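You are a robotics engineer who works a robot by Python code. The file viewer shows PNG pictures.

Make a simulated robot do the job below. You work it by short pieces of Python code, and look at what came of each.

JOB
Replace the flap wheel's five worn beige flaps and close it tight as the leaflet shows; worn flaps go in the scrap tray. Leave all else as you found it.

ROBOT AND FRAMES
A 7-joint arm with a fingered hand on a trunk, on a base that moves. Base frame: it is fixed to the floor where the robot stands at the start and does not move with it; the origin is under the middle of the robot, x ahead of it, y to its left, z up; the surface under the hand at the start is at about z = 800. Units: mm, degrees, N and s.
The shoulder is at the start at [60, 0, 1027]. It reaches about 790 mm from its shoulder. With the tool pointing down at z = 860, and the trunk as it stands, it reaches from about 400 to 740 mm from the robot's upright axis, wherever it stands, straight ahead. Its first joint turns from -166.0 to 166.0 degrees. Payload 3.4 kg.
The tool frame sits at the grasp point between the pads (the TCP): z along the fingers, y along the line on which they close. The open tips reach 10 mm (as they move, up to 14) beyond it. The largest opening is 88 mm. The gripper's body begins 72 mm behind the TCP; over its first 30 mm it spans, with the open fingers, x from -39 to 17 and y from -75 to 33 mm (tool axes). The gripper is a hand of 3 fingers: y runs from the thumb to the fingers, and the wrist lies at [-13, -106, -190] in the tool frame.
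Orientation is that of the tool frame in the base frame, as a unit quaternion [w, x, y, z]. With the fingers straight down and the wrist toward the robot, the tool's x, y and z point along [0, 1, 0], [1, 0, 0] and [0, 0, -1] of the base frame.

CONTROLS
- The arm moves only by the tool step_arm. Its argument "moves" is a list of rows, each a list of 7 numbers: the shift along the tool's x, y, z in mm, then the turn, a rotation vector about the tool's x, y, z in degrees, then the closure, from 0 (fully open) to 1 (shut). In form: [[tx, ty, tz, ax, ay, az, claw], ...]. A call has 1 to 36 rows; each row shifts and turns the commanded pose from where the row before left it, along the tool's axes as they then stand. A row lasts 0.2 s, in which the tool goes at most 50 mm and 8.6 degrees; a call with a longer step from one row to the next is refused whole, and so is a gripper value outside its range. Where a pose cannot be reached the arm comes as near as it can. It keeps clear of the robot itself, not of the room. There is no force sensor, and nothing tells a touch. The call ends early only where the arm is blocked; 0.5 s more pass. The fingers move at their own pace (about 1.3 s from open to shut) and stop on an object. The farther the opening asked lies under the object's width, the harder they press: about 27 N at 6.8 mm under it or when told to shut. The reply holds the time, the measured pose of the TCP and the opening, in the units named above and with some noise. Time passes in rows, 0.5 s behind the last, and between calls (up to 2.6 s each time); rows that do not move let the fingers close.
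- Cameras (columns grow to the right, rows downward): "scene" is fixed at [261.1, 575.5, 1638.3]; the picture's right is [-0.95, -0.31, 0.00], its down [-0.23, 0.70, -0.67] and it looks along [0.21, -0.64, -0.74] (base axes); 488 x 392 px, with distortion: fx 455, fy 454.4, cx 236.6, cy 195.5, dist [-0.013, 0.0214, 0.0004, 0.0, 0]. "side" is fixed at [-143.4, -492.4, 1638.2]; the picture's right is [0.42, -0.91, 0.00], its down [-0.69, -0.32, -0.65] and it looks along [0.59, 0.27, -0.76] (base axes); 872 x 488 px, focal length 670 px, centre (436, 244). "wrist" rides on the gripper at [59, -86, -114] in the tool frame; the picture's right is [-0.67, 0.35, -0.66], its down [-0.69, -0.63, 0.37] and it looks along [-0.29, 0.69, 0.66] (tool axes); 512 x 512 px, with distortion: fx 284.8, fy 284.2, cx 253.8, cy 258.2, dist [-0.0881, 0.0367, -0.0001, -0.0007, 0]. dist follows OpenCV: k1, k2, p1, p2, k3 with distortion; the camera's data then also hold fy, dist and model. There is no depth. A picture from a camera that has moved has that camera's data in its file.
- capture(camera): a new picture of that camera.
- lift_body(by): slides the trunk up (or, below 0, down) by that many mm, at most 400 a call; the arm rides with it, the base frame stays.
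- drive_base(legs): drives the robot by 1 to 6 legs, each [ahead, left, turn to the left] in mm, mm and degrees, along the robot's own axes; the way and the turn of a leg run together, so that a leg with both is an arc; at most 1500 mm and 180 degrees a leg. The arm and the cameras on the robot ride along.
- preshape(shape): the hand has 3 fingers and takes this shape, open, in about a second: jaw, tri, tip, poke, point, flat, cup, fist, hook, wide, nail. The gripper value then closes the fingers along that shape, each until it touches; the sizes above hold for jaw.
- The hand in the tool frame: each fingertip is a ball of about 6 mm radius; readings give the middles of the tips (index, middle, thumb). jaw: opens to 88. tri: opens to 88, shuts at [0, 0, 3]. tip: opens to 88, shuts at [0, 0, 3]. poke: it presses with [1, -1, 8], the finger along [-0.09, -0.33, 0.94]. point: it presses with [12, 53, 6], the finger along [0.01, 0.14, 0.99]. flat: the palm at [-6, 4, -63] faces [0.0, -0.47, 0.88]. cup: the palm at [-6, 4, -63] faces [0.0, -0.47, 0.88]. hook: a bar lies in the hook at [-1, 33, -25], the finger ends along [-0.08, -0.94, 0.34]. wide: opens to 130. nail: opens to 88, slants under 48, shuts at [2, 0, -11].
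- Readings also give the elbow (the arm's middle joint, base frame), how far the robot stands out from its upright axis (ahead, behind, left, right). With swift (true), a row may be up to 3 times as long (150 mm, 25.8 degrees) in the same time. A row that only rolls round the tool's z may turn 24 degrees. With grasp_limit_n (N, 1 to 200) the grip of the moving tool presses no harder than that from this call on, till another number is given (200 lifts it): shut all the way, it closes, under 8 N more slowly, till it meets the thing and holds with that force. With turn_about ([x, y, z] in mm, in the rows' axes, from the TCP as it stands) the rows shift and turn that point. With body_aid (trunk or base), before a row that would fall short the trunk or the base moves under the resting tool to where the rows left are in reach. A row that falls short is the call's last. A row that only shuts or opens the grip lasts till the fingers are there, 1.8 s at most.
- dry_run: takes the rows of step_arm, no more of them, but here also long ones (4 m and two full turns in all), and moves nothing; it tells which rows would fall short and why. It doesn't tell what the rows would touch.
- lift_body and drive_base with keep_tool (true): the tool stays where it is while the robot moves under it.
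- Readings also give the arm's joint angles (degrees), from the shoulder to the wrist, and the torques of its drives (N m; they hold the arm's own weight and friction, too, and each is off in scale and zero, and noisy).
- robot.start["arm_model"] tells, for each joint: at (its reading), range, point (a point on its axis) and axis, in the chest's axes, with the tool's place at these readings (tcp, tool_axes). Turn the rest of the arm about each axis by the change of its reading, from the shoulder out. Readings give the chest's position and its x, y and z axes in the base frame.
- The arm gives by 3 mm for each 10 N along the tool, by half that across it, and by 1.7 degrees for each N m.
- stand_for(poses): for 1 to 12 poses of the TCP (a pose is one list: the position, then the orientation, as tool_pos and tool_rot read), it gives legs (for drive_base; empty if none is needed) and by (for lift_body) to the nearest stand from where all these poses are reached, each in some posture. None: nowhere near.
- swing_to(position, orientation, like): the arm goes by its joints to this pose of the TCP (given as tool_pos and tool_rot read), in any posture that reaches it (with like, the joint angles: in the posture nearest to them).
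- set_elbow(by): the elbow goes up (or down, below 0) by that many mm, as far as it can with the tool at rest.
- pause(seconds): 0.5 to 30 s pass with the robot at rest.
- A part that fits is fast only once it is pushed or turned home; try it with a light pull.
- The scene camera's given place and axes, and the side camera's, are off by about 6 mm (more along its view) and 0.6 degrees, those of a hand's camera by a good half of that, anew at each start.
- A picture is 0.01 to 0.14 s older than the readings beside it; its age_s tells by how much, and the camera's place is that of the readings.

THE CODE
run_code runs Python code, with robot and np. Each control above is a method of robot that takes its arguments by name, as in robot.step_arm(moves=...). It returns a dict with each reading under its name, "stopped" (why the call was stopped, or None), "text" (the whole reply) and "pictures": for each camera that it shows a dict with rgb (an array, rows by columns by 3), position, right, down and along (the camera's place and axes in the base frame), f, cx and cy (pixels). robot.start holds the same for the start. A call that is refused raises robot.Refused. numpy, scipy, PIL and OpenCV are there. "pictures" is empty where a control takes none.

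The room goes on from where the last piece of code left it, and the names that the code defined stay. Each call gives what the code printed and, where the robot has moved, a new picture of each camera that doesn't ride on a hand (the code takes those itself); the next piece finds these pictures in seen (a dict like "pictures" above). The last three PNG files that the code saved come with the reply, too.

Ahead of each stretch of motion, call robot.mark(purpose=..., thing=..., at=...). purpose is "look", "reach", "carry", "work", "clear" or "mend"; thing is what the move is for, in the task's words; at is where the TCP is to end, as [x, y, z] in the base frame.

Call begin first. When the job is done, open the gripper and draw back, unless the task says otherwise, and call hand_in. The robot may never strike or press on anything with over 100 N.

Request:
begin()

```text
The code runs in /workdir/runs/start0.
time: 0.0
tool_pos: [459.8, -70.7, 1054.7]
tool_rot: [0.0, 0.707, 0.707, 0.0]
grip_width: 87.7
shape: jaw
fingertips: [[4.6, 49.7, 1.9], [-8.7, 49.7, 3.6], [-0.4, -50.3, 0.9]]
joint angles: [-7.0, -8.9, -20.8, 112.7, 8.7, 39.9, -19.5]
joint torques: [0.02, -5.97, 0.46, -4.45, 0.16, -0.43, 0.07]
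elbow: [54.0, -14.0, 1289.2]
trunk travel left (down, up): [-500.0, 90.0]
robot x, y, heading: [-2.7, -1.6, 0.0]
stands out: [524.0, 245.0, 241.0, 237.0]
chest position: [-0.1, 0.6, 1026.0]
chest axes: [[1.0, 0.0, 0.0005], [0.0, 1.0, -0.0004], [-0.0005, 0.0004, 1.0]]
at 0 s; pictures: scene, side
```

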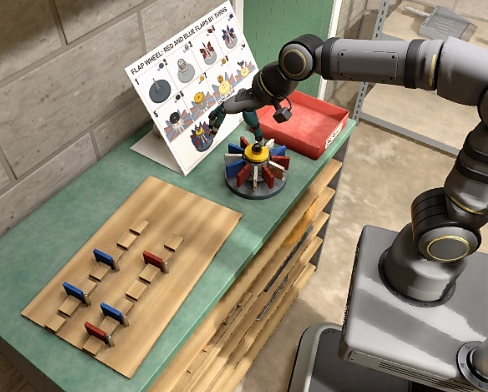

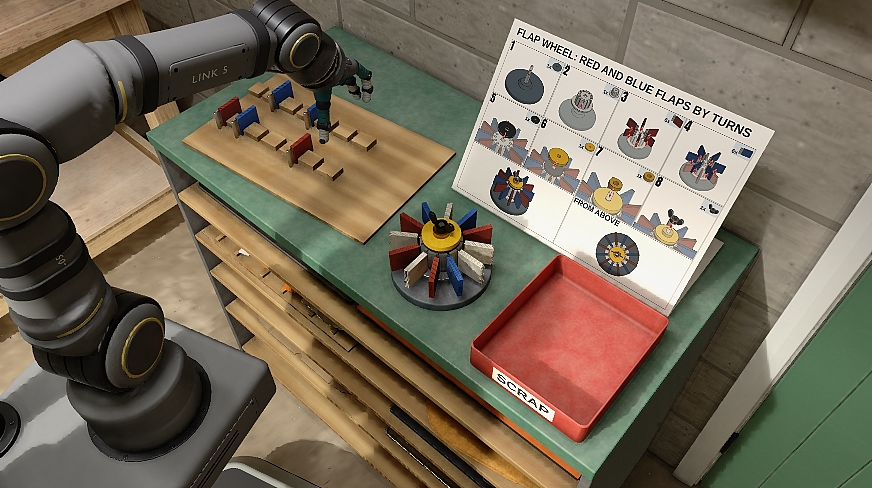

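```python
from PIL import Image
import cv2, json
print(robot.start.keys())
print(robot.start['arm_model'])
def save(im,name,box=None,s=1):
    I=Image.fromarray(np.asarray(im).astype(np.uint8))
    if box: I=I.crop(box)
    if s!=1: I=I.resize((int(I.width*s),int(I.height*s)),Image.LANCZOS)
    I.save(name)
P=robot.start['pictures']
for k in P: print(k,{a:b for a,b in P[k].items() if a!='rgb'})
w=robot.capture(camera='wrist')
print(w['text'])
W=w['pictures']['wrist']
print({a:b for a,b in W.items() if a!='rgb'})
save(W['rgb'],'w.png',s=2)
save(P['side']['rgb'],'leaf.png',(440,10,790,320),4)
save(P['side']['rgb'],'wheel.png',(370,180,520,330),7)
```

```text
dict_keys(['stopped', 'text', 'time', 'tool_pos', 'tool_rot', 'grip_width', 'shape', 'fingertips', 'joint angles', 'joint torques', 'elbow', 'trunk travel left (down, up)', 'robot x, y, heading', 'stands out', 'chest position', 'chest axes', 'pictures', 'arm_model'])
{'at': [-7.01, -8.88, -20.83, 112.7, 8.71, 39.95, -19.49], 'range': [[-164.0, 164.0], [-84.0, 118.0], [-147.0, 147.0], [2.0, 147.0], [-164.0, 164.0], [-115.0, 115.0], [-172.0, 172.0]], 'point': [[60.5, -0.4, -153.2], [60.5, -0.4, 0.3], [48.6, -1.9, 77.5], [53.7, -13.7, 262.5], [155.4, -38.7, 270.9], [354.9, -84.0, 218.4], [397.0, -84.0, 162.5]], 'axis': [[-0.0005, 0.0004, -1.0], [-0.122, 0.9925, 0.0005], [-0.1527, -0.0192, 0.9881], [0.2346, 0.9705, 0.0552], [0.9446, -0.2142, -0.2486], [0.2667, 0.9426, 0.201], [0.6013, 0.0003, -0.799]], 'slides': [False, False, False, False, False, False, False], 'tcp': [460.7, -71.2, 28.5], 'tool_axes': [[0.0001, 1.0, 0.0004], [1.0, -0.0001, -0.0006], [-0.0006, 0.0004, -1.0]]}
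scene {'position': array([ 261.1,  575.5, 1638.3]), 'right': array([-0.9516, -0.3074,  0.    ]), 'down': array([-0.2274,  0.7039, -0.6729]), 'along': array([ 0.2069, -0.6403, -0.7397]), 'f': 455.0, 'cx': 236.6, 'cy': 195.5, 'fy': 454.4, 'dist': array([-0.013 ,  0.0214,  0.0004,  0.    ,  0.    ]), 'model': 'radial', 'age_s': 0.111}
wrist {'position': array([ 373.9,  -12.5, 1168.9]), 'right': array([ 0.3476, -0.6708,  0.6552]), 'down': array([-0.6293, -0.6849, -0.3673]), 'along': array([ 0.6951, -0.2847, -0.6602]), 'f': 284.8, 'cx': 253.8, 'cy': 258.2, 'fy': 284.2, 'dist': array([-0.0881,  0.0367, -0.0001, -0.0007,  0.    ]), 'model': 'radial', 'age_s': 0.13}
side {'position': array([-143.4, -492.4, 1638.2]), 'right': array([ 0.4161, -0.9093,  0.    ]), 'down': array([-0.6925, -0.3169, -0.6481]), 'along': array([ 0.5893,  0.2697, -0.7616]), 'f': 670.4, 'cx': 436.0, 'cy': 244.0, 'age_s': 0.143}
taken
{'position': array([ 373.9,  -12.5, 1168.9]), 'right': array([ 0.3476, -0.6708,  0.6552]), 'down': array([-0.6293, -0.6849, -0.3673]), 'along': array([ 0.6951, -0.2847, -0.6602]), 'f': 284.8, 'cx': 253.8, 'cy': 258.2, 'fy': 284.2, 'dist': array([-0.0881,  0.0367, -0.0001, -0.0007,  0.    ]), 'model': 'radial', 'age_s': 0.13}
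at 0 s; pictures: w.png, leaf.png, wheel.png
```

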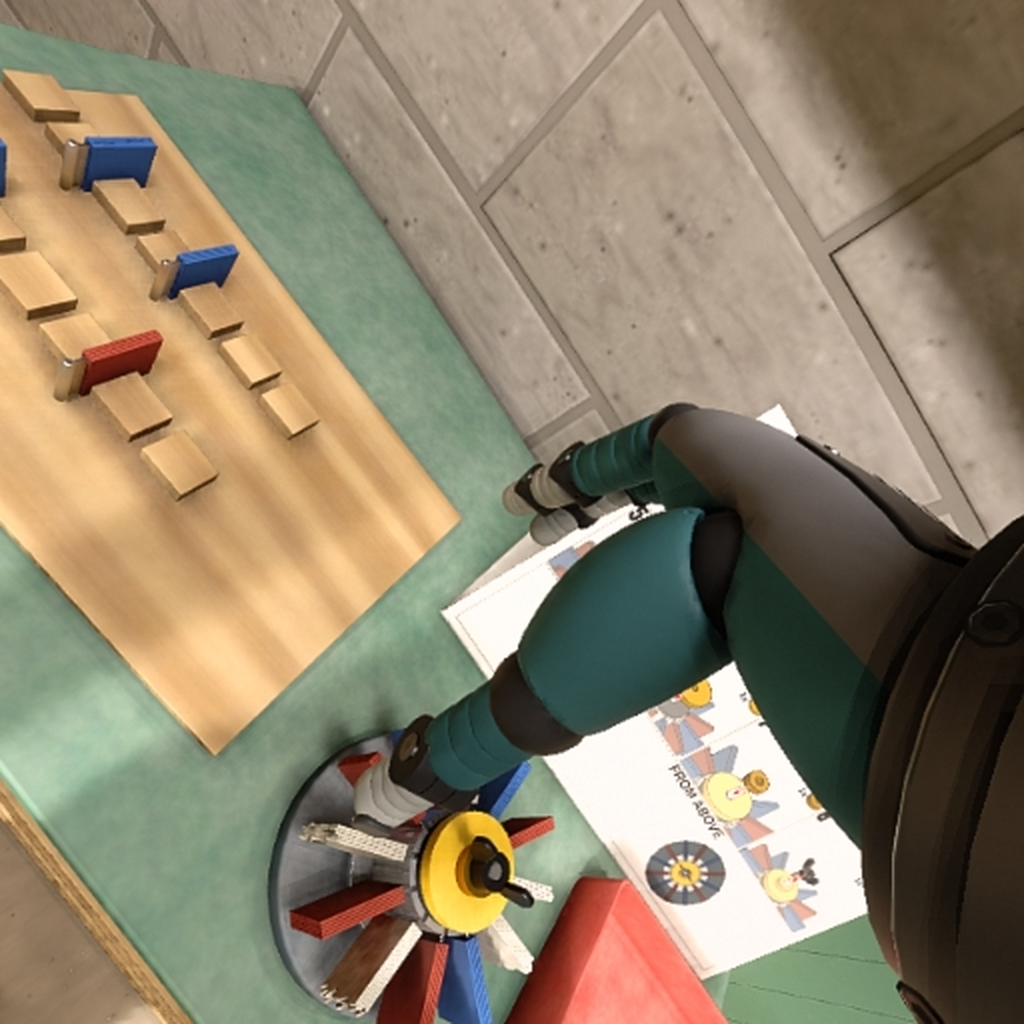

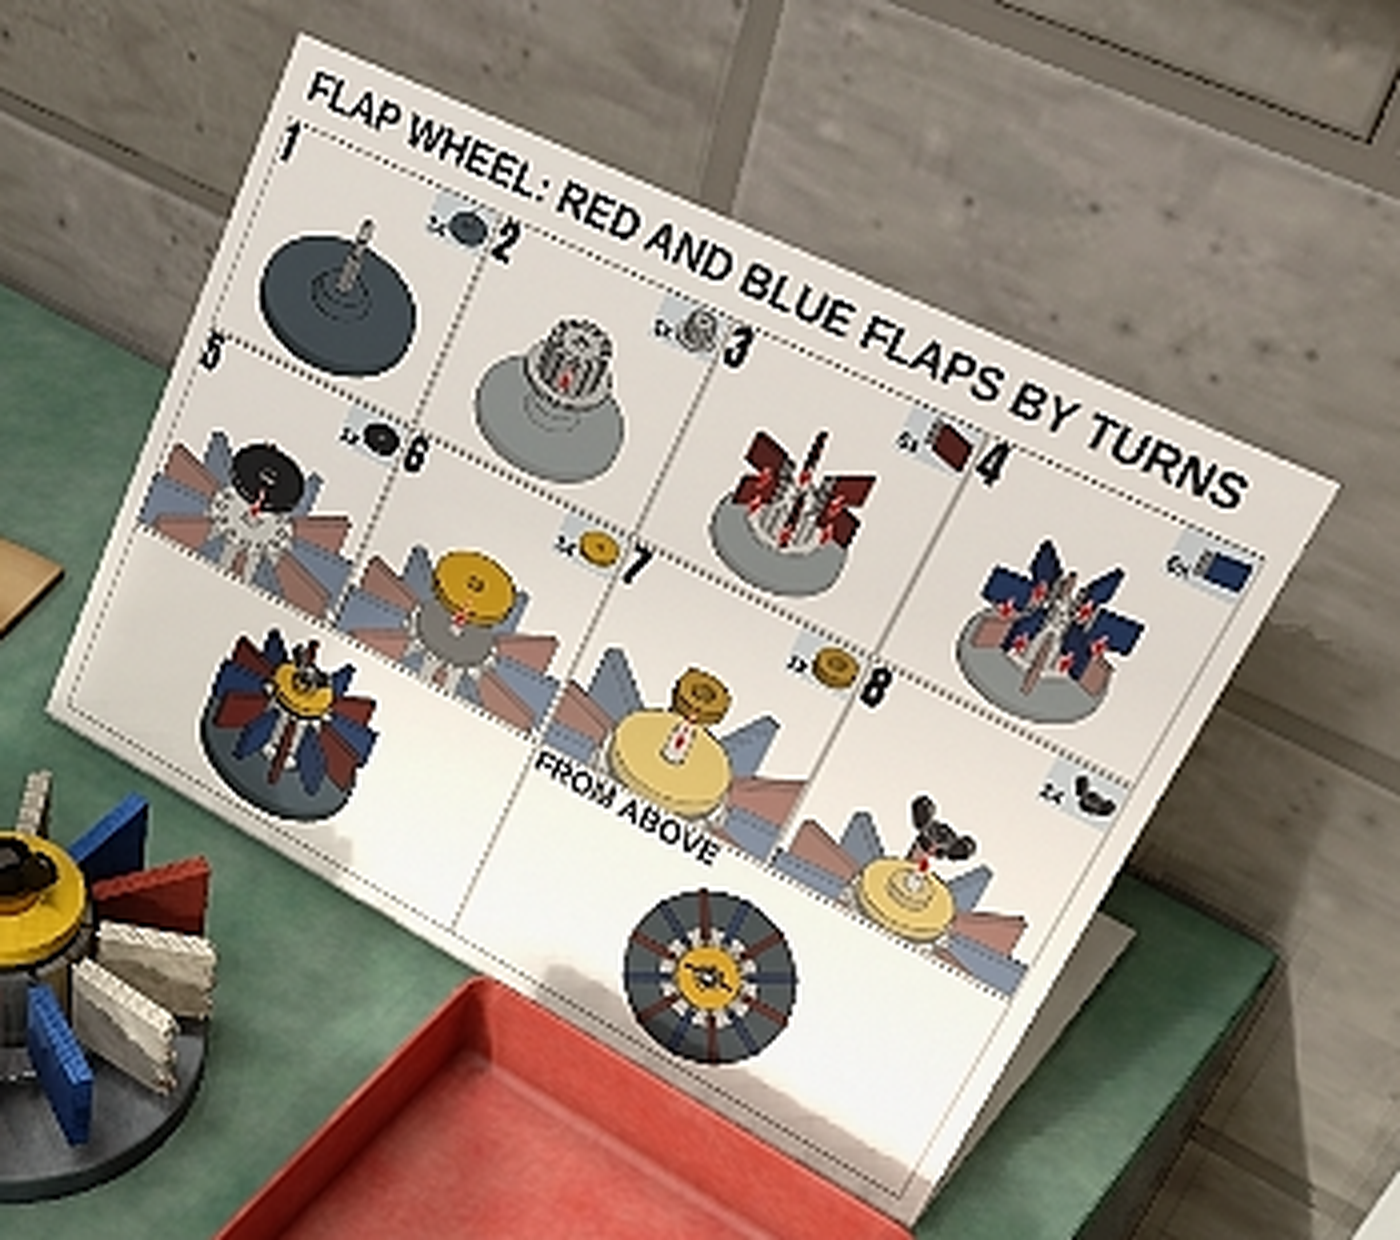

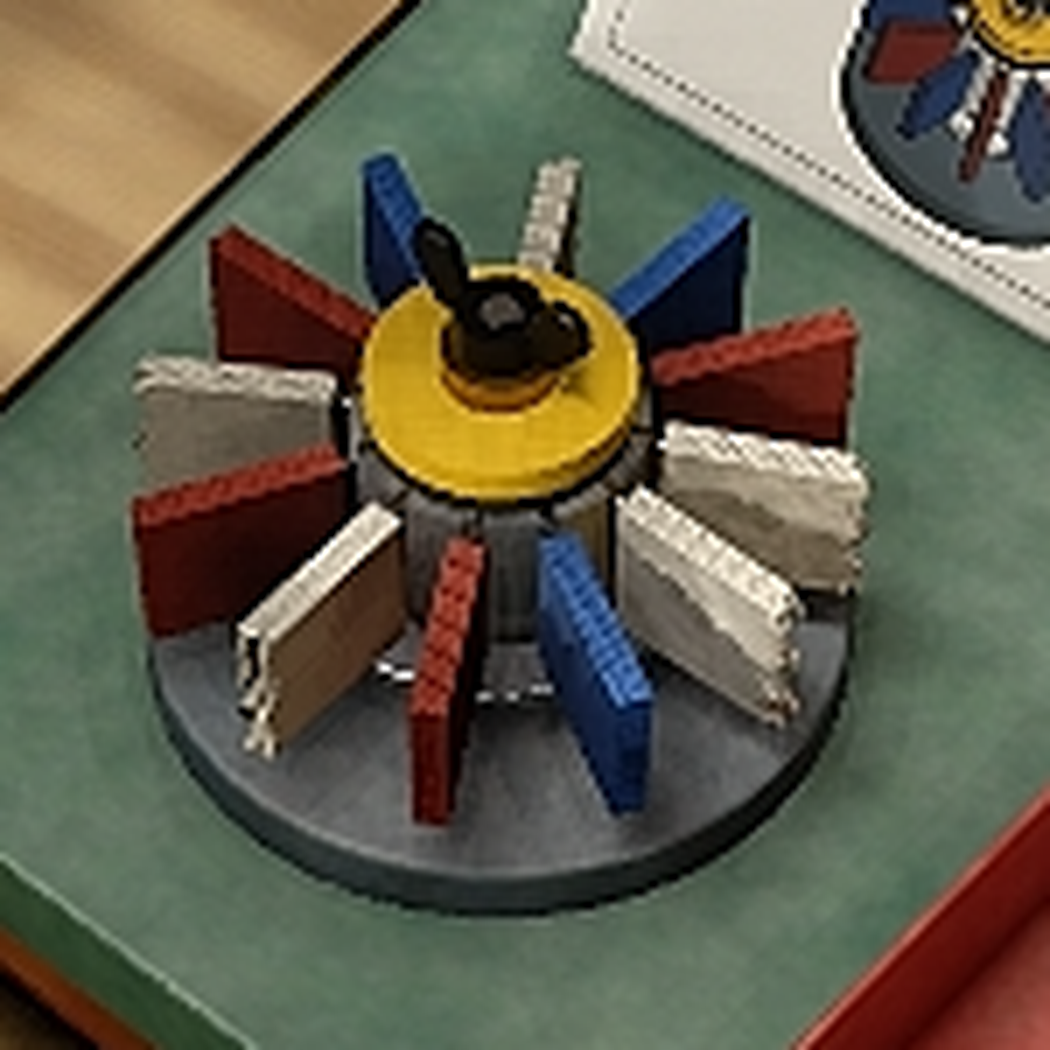

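```python
def cap(cam,n=1):
    ims=[];
    for i in range(n):
        p=robot.capture(camera=cam)['pictures'][cam]; ims.append(p['rgb'].astype(float))
    p=dict(p); p['rgb']=np.mean(ims,0); return p
S0=cap('side',8); C0=cap('scene',8); W0=cap('wrist',8)
print(robot.capture(camera='side'))
save(S0['rgb'],'a.png',(170,60,470,260),5)
save(C0['rgb'],'b.png',(10,160,260,390),5)
save(C0['rgb'],'c.png',(110,0,370,210),5)
```

```text
{'stopped': None, 'text': 'taken', 'taken': '', 'pictures': {'side': {'position': array([-143.4, -492.4, 1638.2]), 'right': array([ 0.4161, -0.9093,  0.    ]), 'down': array([-0.6925, -0.3169, -0.6481]), 'along': array([ 0.5893,  0.2697, -0.7616]), 'f': 670.4, 'cx': 436.0, 'cy': 244.0, 'age_s': 0.143, 'rgb': array([[[122,  98,  73],
        [121,  95,  71],
        [123,  97,  73],
        ...,
        [ 73,  64,  47],
        [ 75,  65,  48],
        [ 77,  67,  50]],

       [[129, 104,  80],
        [130, 104,  81],
        [132, 106,  83],
        ...,
        [ 73,  63,  46],
        [ 77,  67,  49],
        [ 76,  66,  48]],

       [[131, 105,  83],
        [131, 106,  83],
        [132, 106,  82],
        ...,
        [ 75,  65,  47],
        [ 74,  64,  46],
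        [ 76,  66,  47]],

       ...,

       [[ 86,  84,  81],
        [ 89,  87,  84],
        [ 89,  87,  84],
        ...,
        [ 78, 104,  75],
        [ 77, 104,  75],
        [ 77, 104,  75]],

       [[ 85,  84,  81],
        [ 86,  84,  82],
        [ 87,  85,  82],
        ...,
        [ 78, 104,  75],
        [ 78, 104,  77],
        [ 77, 102,  76]],

       [[ 84,  83,  81],
        [ 86,  84,  82],
        [ 87,  85,  82],
        ...,
        [ 78, 103,  76],
        [ 78, 103,  76],
        [ 78, 102,  76]]], shape=(488, 872, 3), dtype=uint8)}}}
at 0 s; pictures: a.png, b.png, c.png
```

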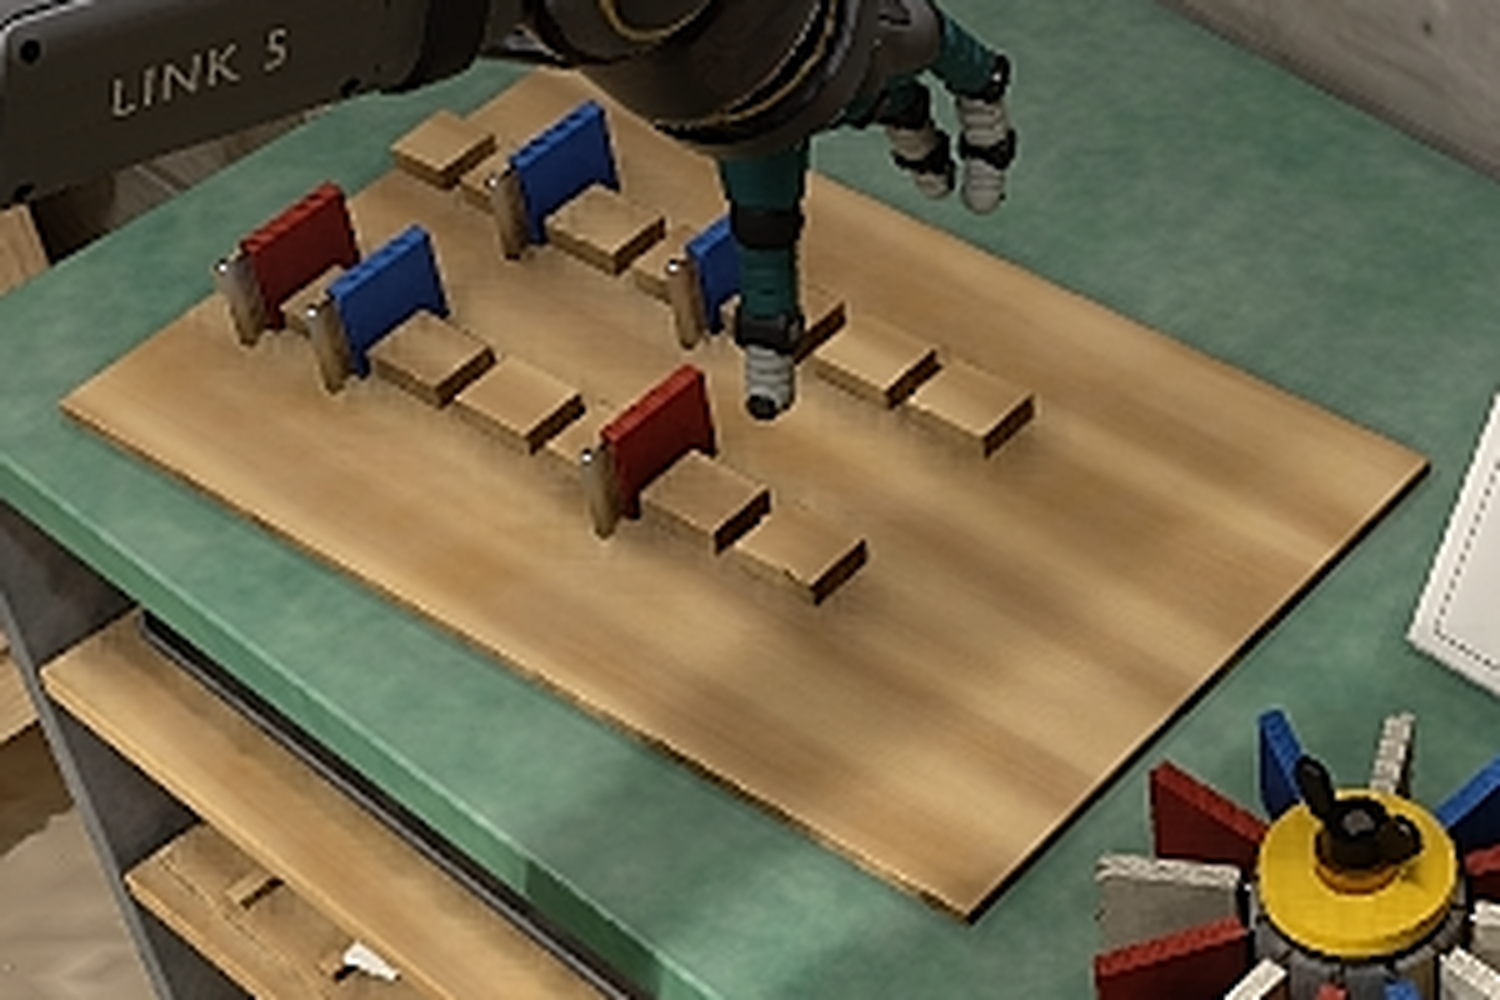

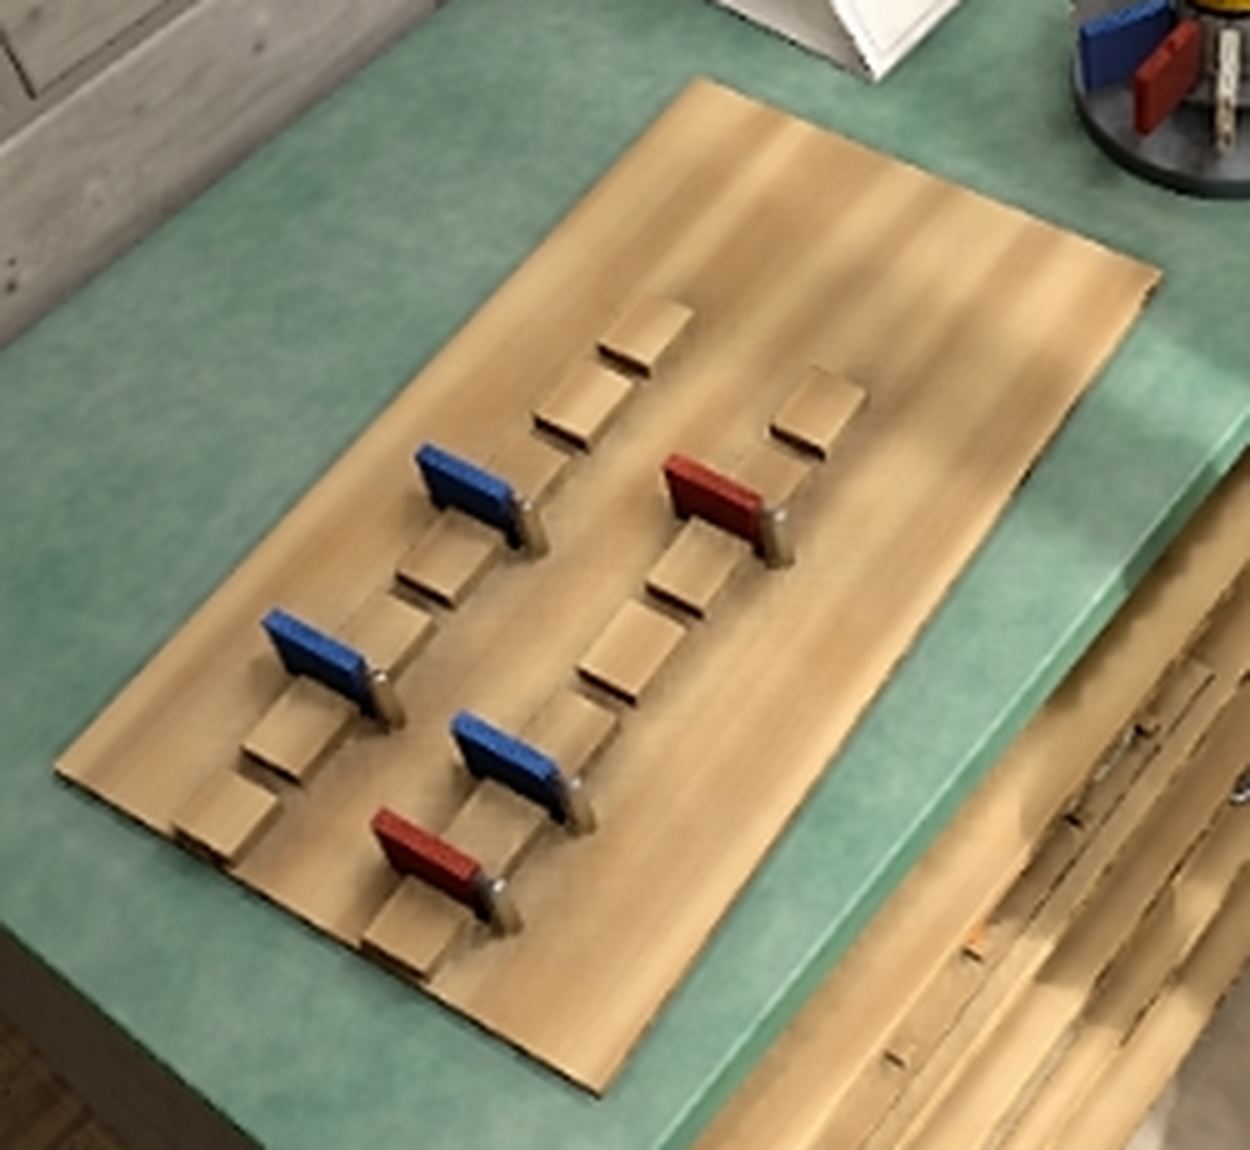

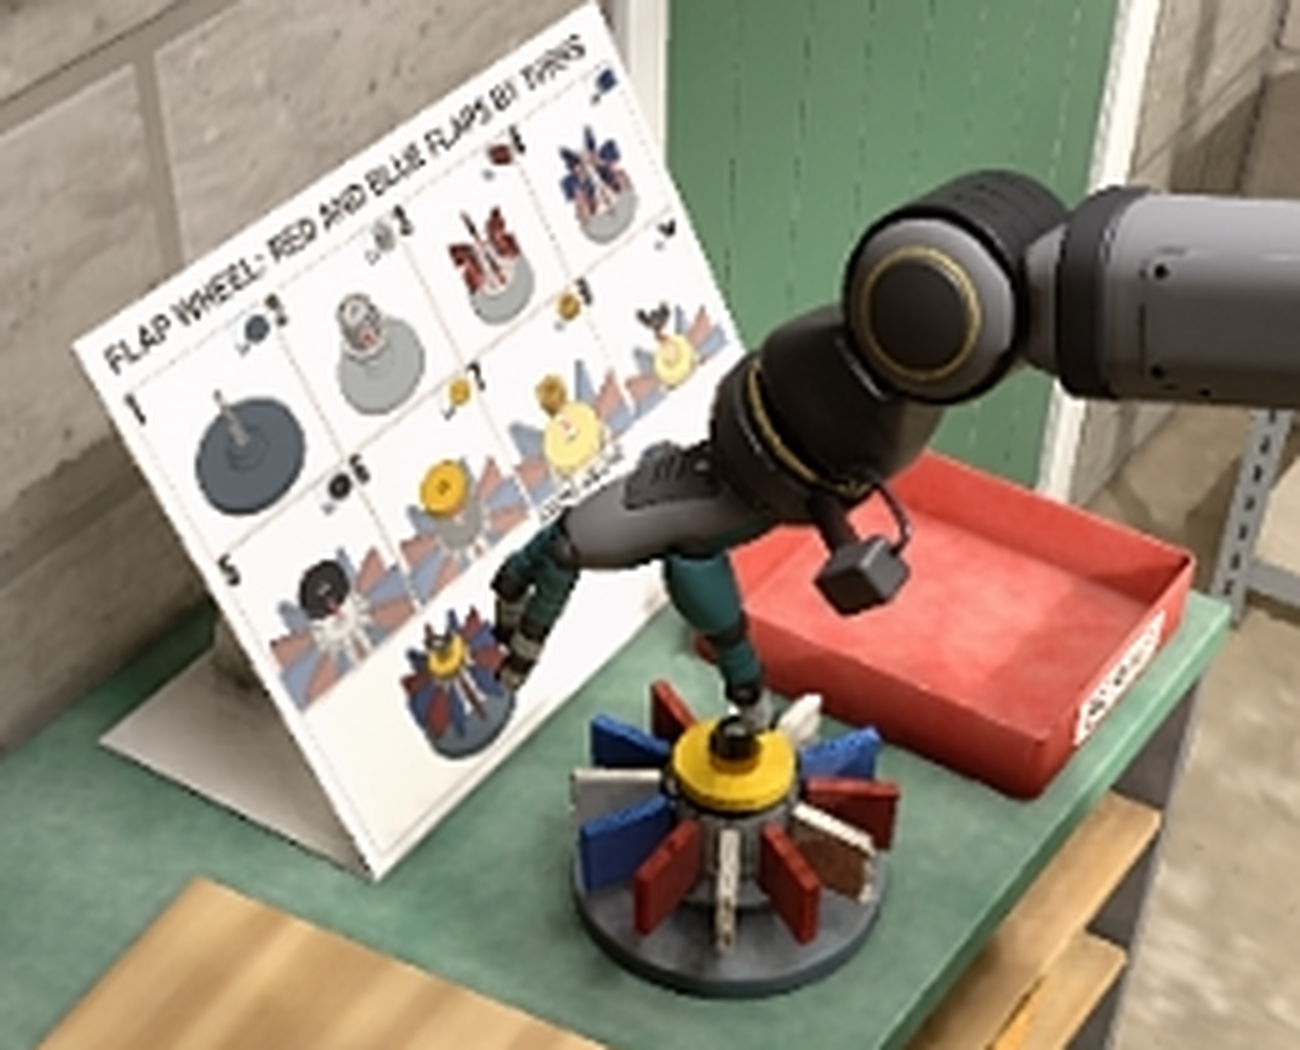

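```python
from scipy.spatial.transform import Rotation as Rot
from scipy.optimize import least_squares
np.set_printoptions(precision=2,suppress=True,linewidth=160)
def Kof(p): 
    return np.array([[p['f'],0,p['cx']],[0,p.get('fy',p['f']),p['cy']],[0,0,1.]]), np.array(p.get('dist',np.zeros(5)),float)
def Rof(p):
    M=np.array([p['right'],p['down'],p['along']],float); U,_,V=np.linalg.svd(M); return U@V
def proj(p,X):
    X=np.atleast_2d(np.array(X,float)); K,d=Kof(p)
    Y=(X-p['position'])@Rof(p).T
    x=Y[:,0]/Y[:,2]; y=Y[:,1]/Y[:,2]; r2=x*x+y*y
    k=1+d[0]*r2+d[1]*r2*r2+d[4]*r2**3
    xd=x*k+2*d[2]*x*y+d[3]*(r2+2*x*x); yd=y*k+d[2]*(r2+2*y*y)+2*d[3]*x*y
    return np.stack([K[0,0]*xd+K[0,2],K[1,1]*yd+K[1,2]],1)
def ray(p,uv):
    K,d=Kof(p); n=cv2.undistortPointsIter(np.array(uv,float).reshape(-1,1,2),K,d,None,None,(3,50,1e-9)).reshape(-1,2)[0]
    v=Rof(p).T@np.array([n[0],n[1],1]); return np.array(p['position'],float),v/np.linalg.norm(v)
def onz(p,uv,z):
    o,v=ray(p,uv); return o+v*(z-o[2])/v[2]
def tri(*obs):
    A=np.zeros((3,3));b=np.zeros(3);rs=[]
    for p,uv in obs:
        o,v=ray(p,uv);M=np.eye(3)-np.outer(v,v);A+=M;b+=M@o;rs.append((o,M))
    X=np.linalg.solve(A,b); return X,[round(float(np.linalg.norm(M@(X-o))),1) for o,M in rs]
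def uz(x,y,box,s): # zoomed pixel -> original pixel
    return ((x+.5)/s-.5+box[0],(y+.5)/s-.5+box[1])
sa=lambda x,y:uz(x,y,(170,60),5); sw=lambda x,y:uz(x,y,(370,180),7)
cb=lambda x,y:uz(x,y,(10,160),5); cc=lambda x,y:uz(x,y,(110,0),5); ww=lambda x,y:uz(x,y,(0,0),2)
print('board corner near-right',tri((S0,sa(970,915)),(C0,cb(1163,272)),(W0,ww(217,753))))
print('board corner far-right',tri((S0,sa(1428,462)),(C0,cb(700,76)),(W0,ww(461,518))))
print('board corner near-left',tri((S0,sa(62,404)),(C0,cb(600,1093))))
print('leaflet corner',tri((S0,sa(1408,636)),(C0,cc(376,880)),(W0,ww(442,610))))
print('stud top',tri((S0,sw(502,312)),(C0,cc(737,732)),(W0,ww(496,874))))
print('rod red1',tri((S0,sa(592,452)),(C0,cb(777,512)),(W0,ww(70,364))))
print('rod blue2',tri((S0,sa(678,262)),(C0,cb(524,502)),(W0,ww(168,263))))
print('rod blue3',tri((S0,sa(498,178)),(C0,cb(377,673)),(W0,ww(74,143))))
print('rod blue4',tri((S0,sa(318,310)),(C0,cb(570,783))))
print('rod red5',tri((S0,sa(230,262)),(C0,cb(492,884))))
print('red1 outer top',tri((S0,sa(694,368)),(C0,cb(670,459)),(W0,ww(159,334))))
print('blue2 outer top',tri((C0,cb(421,451)),(W0,ww(235,248))))
print('blue3 outer top',tri((S0,sa(594,103)),(C0,cb(267,616)),(W0,ww(154,142))))
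print('blue4 outer top',tri((S0,sa(420,229)),(C0,cb(457,718))))
print('red5 outer top',tri((S0,sa(334,187)),(C0,cb(378,817))))
print(np.abs(S0['rgb']-P['side']['rgb']).mean(),np.abs(W0['rgb']-W['rgb']).mean())
save(W0['rgb'],'a.png',(125,352,295,512),7)
save(W0['rgb'],'b.png',(0,50,170,260),6)
```

```text
board corner near-right (array([455.31, -86.82, 806.66]), [2.4, 7.7, 7.3])
board corner far-right (array([ 721.47, -135.91,  804.96]), [1.7, 9.3, 8.0])
board corner near-left (array([537.86, 342.35, 805.83]), [2.9, 2.9])
leaflet corner (array([ 635.97, -165.05,  802.31]), [0.7, 8.4, 8.0])
stud top (array([ 462.02, -223.5 ,  904.99]), [0.4, 7.1, 7.3])
rod red1 (array([558.39, 117.68, 847.07]), [2.3, 7.7, 8.3])
rod blue2 (array([661.02, 146.46, 846.73]), [2.5, 7.5, 8.8])
rod blue3 (array([676.49, 236.19, 847.71]), [2.9, 7.7, 8.2])
rod blue4 (array([588.65, 251.62, 844.49]), [3.3, 3.3])
rod red5 (array([596.89, 297.16, 845.45]), [3.1, 3.1])
red1 outer top (array([612.21, 108.58, 847.84]), [2.4, 7.6, 7.8])
blue2 outer top (array([712.89, 138.84, 850.21]), [7.5, 7.5])
blue3 outer top (array([731.7 , 227.65, 847.86]), [2.2, 7.7, 7.9])
blue4 outer top (array([641.25, 241.99, 847.82]), [3.6, 3.6])
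red5 outer top (array([649.52, 287.34, 846.94]), [3.4, 3.4])
0.6386892060836216 1.6073695818583171
at 0 s; pictures: a.png, b.png
```

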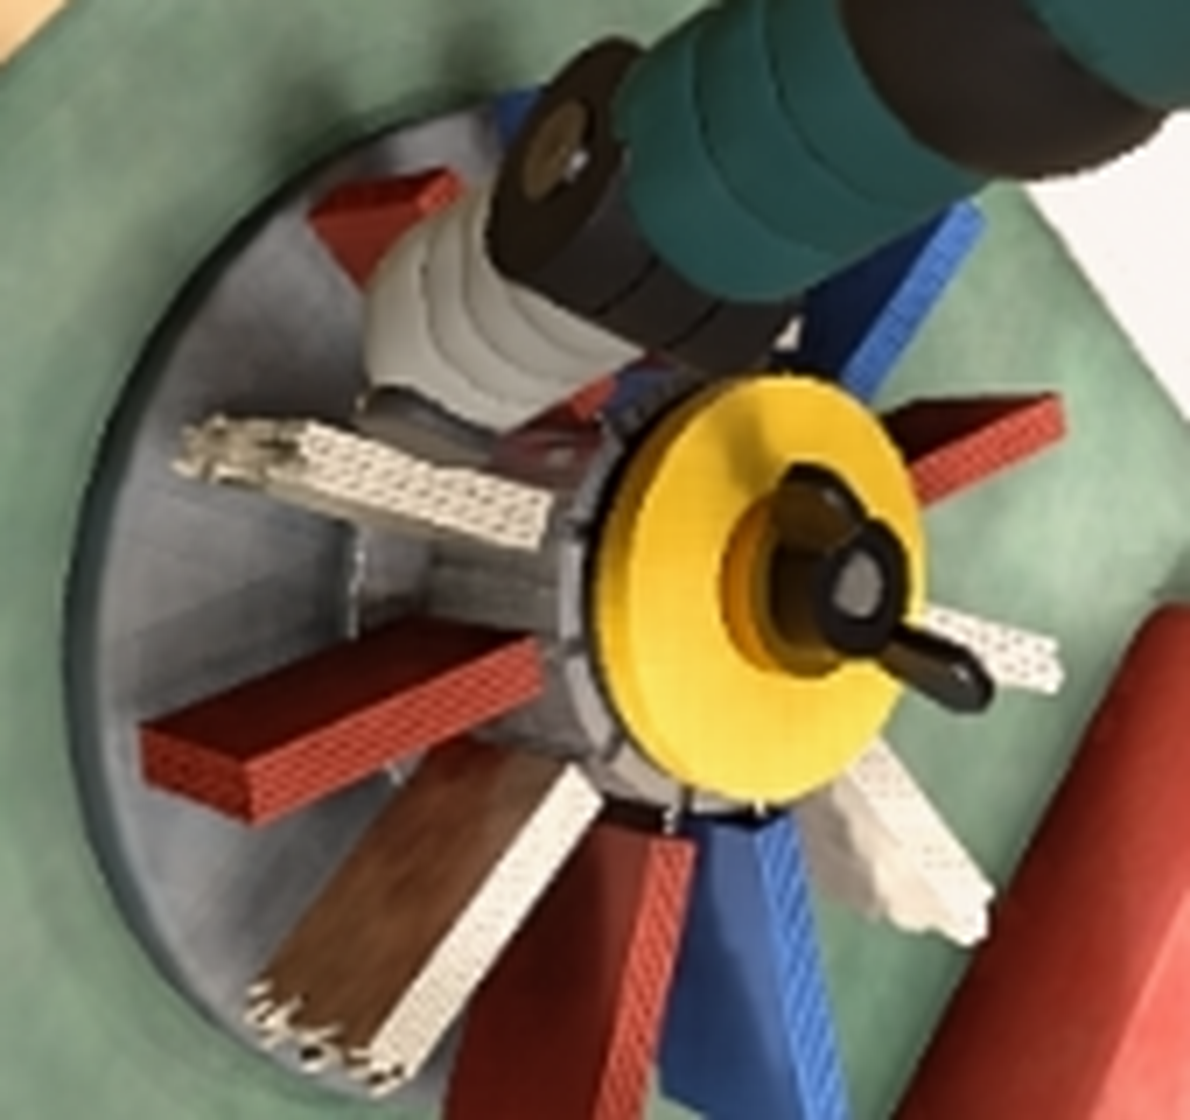

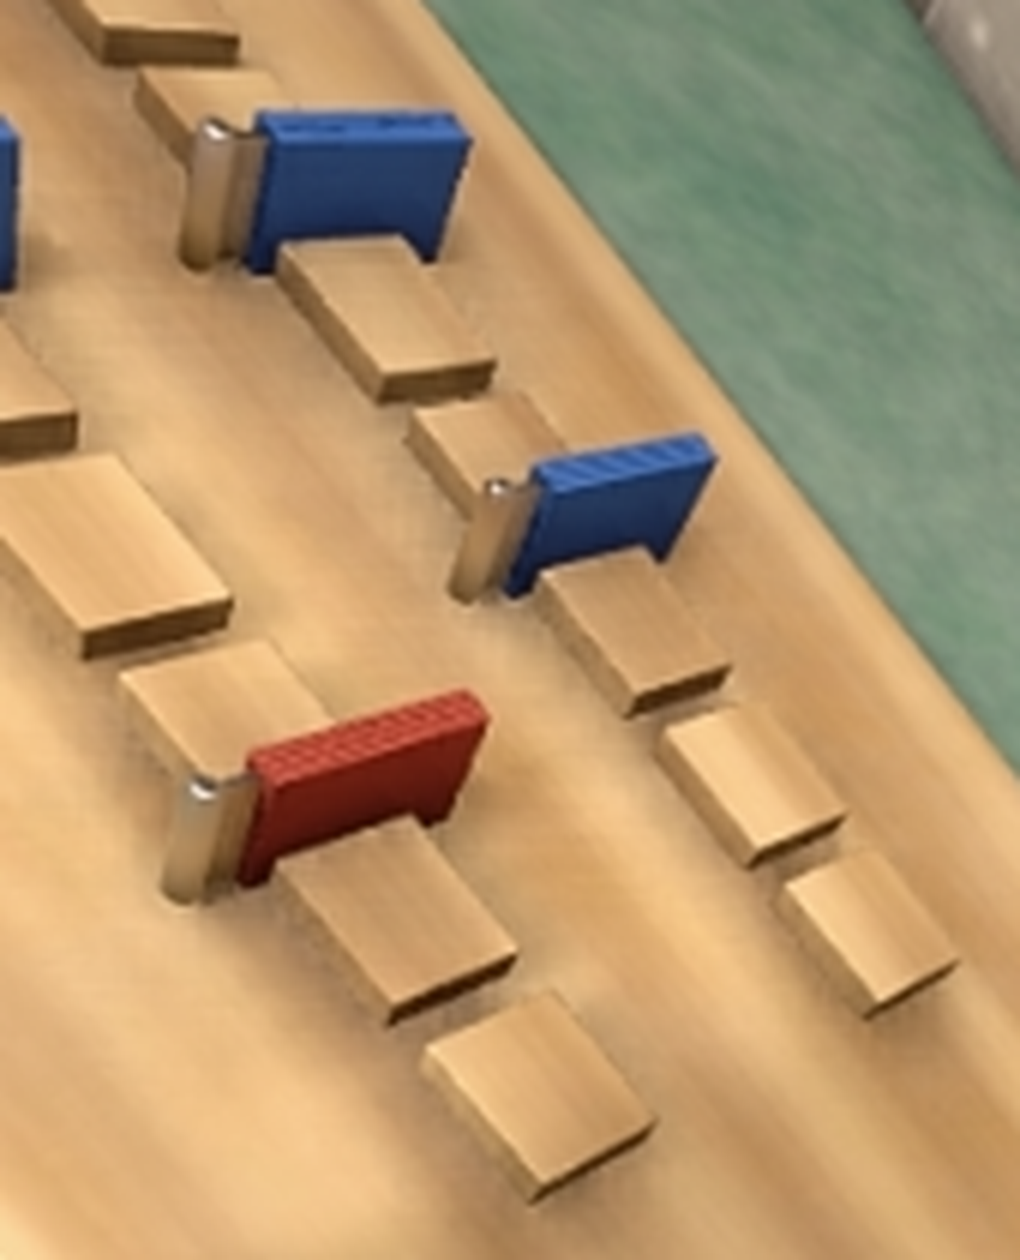

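```python
def q2R(q): return Rot.from_quat([q[1],q[2],q[3],q[0]]).as_matrix()
def R2q(R):
    q=Rot.from_matrix(R).as_quat(); return [q[3],q[0],q[1],q[2]]
def Ryaw(psi):
    a=np.radians(psi); y=np.array([np.cos(a),np.sin(a),0]); z=np.array([0,0,-1.]); return np.stack([np.cross(y,z),y,z],1)
wz=lambda x,y:uz(x,y,(125,352),7); wb=lambda x,y:uz(x,y,(0,50),6)
OBS={'bc1':dict(S=sa(970,915),C=cb(1163,272),W0=ww(217,753)),
'bc2':dict(S=sa(1428,462),C=cb(700,76),W0=ww(461,518)),
'bc3':dict(S=sa(62,404),C=cb(600,1093)),
'lc':dict(S=sa(1408,636),C=cc(376,880),W0=ww(442,610)),
'stud':dict(S=sw(502,312),C=cc(737,732),W0=wz(860,586)),
'r1':dict(S=sa(592,452),C=cb(777,512),W0=wb(203,788)),
'r2':dict(S=sa(678,262),C=cb(524,502),W0=wb(498,486)),
'r3':dict(S=sa(498,178),C=cb(377,673),W0=wb(213,127)),
'r4':dict(S=sa(318,310),C=cb(570,783)),'r5':dict(S=sa(230,262),C=cb(492,884)),
'o1':dict(S=sa(694,368),C=cb(670,459),W0=wb(479,701)),
'o2':dict(C=cb(421,451),W0=wb(708,445)),
'o3':dict(S=sa(594,103),C=cb(267,616),W0=wb(461,125)),
'o4':dict(S=sa(420,229),C=cb(457,718)),'o5':dict(S=sa(334,187),C=cb(378,817)),
'k1':dict(S=sa(866,540),C=cb(817,366),W0=wb(656,1120)),
'k2':dict(S=sa(817,587),C=cb(866,386),W0=wb(534,1184)),
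'k3':dict(S=sa(1032,396),C=cb(648,292),W0=wb(957,958)),
'k4':dict(S=sa(987,437),C=cb(694,312),W0=wb(868,1002)),
'ltl':dict(S=uz(300,33,(440,10),4),C=cc(73,346)),
'ltr':dict(S=uz(1338,486,(440,10),4),C=cc(596,2)),
}
def adj(p,x):
    q=dict(p); R=Rot.from_rotvec(np.radians(x[3:6])).as_matrix()
    q['position']=np.array(p['position'])+x[:3]
    for k in('right','down','along'): q[k]=R@np.array(p[k])
    return q
base={'S':S0,'C':C0,'W0':W0}
names=list(OBS); X0=np.array([tri(*[(base[c],uv) for c,uv in OBS[n].items()])[0] for n in names])
R0=q2R(robot.start['tool_rot']); T0=np.array(robot.start['tool_pos']); tips=[T0+R0@np.array(t) for t in robot.start['fingertips']]
tipobs=[('S',2,sa(768,395)),('S',0,sa(932,178)),('S',1,sa(982,192))]
def res(x):
    cams={c:adj(base[c],x[6*i:6*i+6]) for i,c in enumerate(base)}
    X=x[18:].reshape(-1,3); r=[]
    for n,Xi in zip(names,X):
        for c,uv in OBS[n].items(): r+=list((proj(cams[c],Xi)[0]-uv)/0.4)
    for c,i,uv in tipobs: r+=list((proj(cams[c],tips[i])[0]-uv)/1.2)
    for i,(a,b) in enumerate([(4,.4),(4,.4),(2.2,.25)]): r+=list(x[6*i:6*i+3]/a)+list(x[6*i+3:6*i+6]/b)
    return np.array(r)
s=least_squares(res,np.r_[np.zeros(18),X0.ravel()],loss='soft_l1')
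print(s.x[:18].reshape(3,6),s.cost)
Sc,Cc,Wc=[adj(base[c],s.x[6*i:6*i+6]) for i,c in enumerate(base)]
PT=dict(zip(names,s.x[18:].reshape(-1,3)))
for n in names: print(n,PT[n])
print('wingA',tri((Sc,sw(432,228)),(Wc,wz(812,478))))
print('wingB',tri((Sc,sw(572,322)),(Wc,wz(975,690))))
print('red outer top',tri((Sc,sw(140,512)),(Wc,wz(250,792)),(Cc,cc(808,886))))
print('red outer bot',tri((Sc,sw(152,632)),(Wc,wz(142,752)),(Cc,cc(808,938))))
print('red inner top',tri((Sc,sw(340,458)),(Wc,wz(540,662)),(Cc,cc(772,826))))
print('red far outer top',tri((Sc,sw(850,320)),(Wc,wz(1062,415)),(Cc,cc(662,682))))
```

```text
[[ 0.16  0.66 -1.61  0.09  0.11  0.22]
 [-2.27  2.11 -0.1   0.12  0.63 -0.04]
 [ 1.44 -2.6   0.41 -0.07 -0.06 -0.16]] 24.894074888960976
bc1 [450.72 -85.82 805.57]
bc2 [ 712.39 -133.31  807.23]
bc3 [528.42 345.56 805.49]
lc [ 628.08 -162.5   804.5 ]
stud [ 456.95 -220.89  905.93]
r1 [553.35 119.18 845.37]
r2 [655.17 147.73 845.56]
r3 [671.09 237.64 845.88]
r4 [579.34 254.98 843.74]
r5 [587.5  300.45 844.74]
o1 [607.49 109.31 846.61]
o2 [709.99 137.37 845.75]
o3 [726.84 228.09 845.94]
o4 [631.7  245.44 846.89]
o5 [639.88 290.71 846.07]
k1 [579.1   26.27 818.81]
k2 [551.96  31.59 816.87]
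k3 [671.69   9.58 818.02]
k4 [645.    14.57 817.22]
ltl [ 771.69 -203.26 1064.06]
ltr [ 657.42 -606.33 1063.96]
wingA (array([ 464.06, -200.57,  914.4 ]), [1.4, 1.4])
wingB (array([ 451.14, -239.13,  916.93]), [0.4, 0.4])
red outer top (array([ 401.86, -162.42,  872.27]), [0.6, 1.6, 2.1])
red outer bot (array([ 400.95, -163.71,  834.01]), [1.3, 1.1, 1.8])
red inner top (array([ 431.17, -194.91,  873.76]), [0.0, 0.6, 0.5])
red far outer top (array([ 512.93, -278.79,  873.69]), [0.4, 0.7, 0.6])
at 0 s; pictures: none, as the robot has not moved
```

```python
def circ(c,r,z,n=90): 
    t=np.linspace(0,2*np.pi,n); return np.stack([c[0]+r*np.cos(t),c[1]+r*np.sin(t),np.full(n,z)],1)
def overlay(p,box,s,lines=(),pts=(),name=None,gamma=1.0,dots=True):
    im=np.clip(p['rgb'],0,255); im=255*(im/255)**gamma
    I=Image.fromarray(im.astype(np.uint8)).crop(box); I=np.array(I.resize((int(I.width*s),int(I.height*s)),Image.BICUBIC))
    f=lambda X:((proj(p,X)-box[:2]+.5)*s-.5)
    cols=[(0,255,0),(255,0,255),(0,255,255),(255,255,255),(255,128,0)]
    for i,L in enumerate(lines):
        U=f(L)
        if dots and len(L)>20:
            for u in U: cv2.circle(I,tuple(int(round(v)) for v in u),1,cols[i%5],-1)
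        else: cv2.polylines(I,[np.round(U*16).astype(np.int32)],False,cols[i%5],1,cv2.LINE_AA,4)
    for X in pts:
        u=f(X)[0]; cv2.drawMarker(I,tuple(int(round(v)) for v in u),(0,255,0),cv2.MARKER_CROSS,12,1)
    if name: Image.fromarray(I).save(name)
    return I
c0=np.array([457,-220.8])
def flap(c,th,r0=37.5,r1=80.5,z0=834,z1=873.5,t=7):
    e=np.array([np.cos(np.radians(th)),np.sin(np.radians(th)),0]); n=np.array([-e[1],e[0],0]); C=np.array([c[0],c[1],0])
    f=lambda r,s,z:C+e*r+n*s*t/2+[0,0,z]
    return np.array([f(r0,1,z1),f(r1,1,z1),f(r1,-1,z1),f(r0,-1,z1),f(r0,1,z1),f(r1,1,z1),f(r1,1,z0),f(r1,-1,z0),f(r1,-1,z1)])
L=[circ(c0,30,886),circ(c0,30,879),circ(c0,36,875),circ(c0,12,893),circ(c0,80,812)]+[flap(c0,13.8+30*k) for k in range(12)]
overlay(Wc,(125,352,295,512),7,L,name='a.png',gamma=.8); overlay(Sc,(370,180,520,330),7,L,name='b.png',gamma=.8)
cmdR=Ryaw(0); cmdP=np.array([460.,-70.7,1054.7])
def rowto(P0,R0,P1,R1,g):
    return list(R0.T@(np.array(P1)-P0))+list(np.degrees(Rot.from_matrix(R0.T@R1).as_rotvec()))+[g]
for sgn in(-1,1):
    rows=[rowto(cmdP,cmdR,[457,-221,905],Ryaw(0),0)]+[[0,0,0,0,0,-sgn*10,0]]*26
    print(robot.dry_run(moves=rows)['text'])
```

```text
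would fall short: row 22, 23, 24, 25, 26, 27 (row 22: joint 6, 7 at its end (1 is at the shoulder); short by 3.0 mm and 4.0 degrees; another posture of the arm reaches the last pose; with body_aid the robot looks for a place from which the rows are in reach)
fingertips at the last pose, as now bent (base frame): [[444.0, -174.0, 904.0], [457.0, -170.0, 903.0], [466.0, -270.0, 905.0]]
would fall short: row 15, 16, 17, 18, 19, 20, 21, 22, 23, 24, 25, 26, 27 (row 15: joint 6 at its end (1 is at the shoulder); short by 2.0 mm and 4.0 degrees; another posture of the arm reaches the last pose; with body_aid the robot looks for a place from which the rows are in reach)
fingertips at the last pose, as now bent (base frame): [[454.0, -270.0, 904.0], [440.0, -269.0, 903.0], [466.0, -172.0, 905.0]]
at 0 s; pictures: scene, side, a.png, b.png
```

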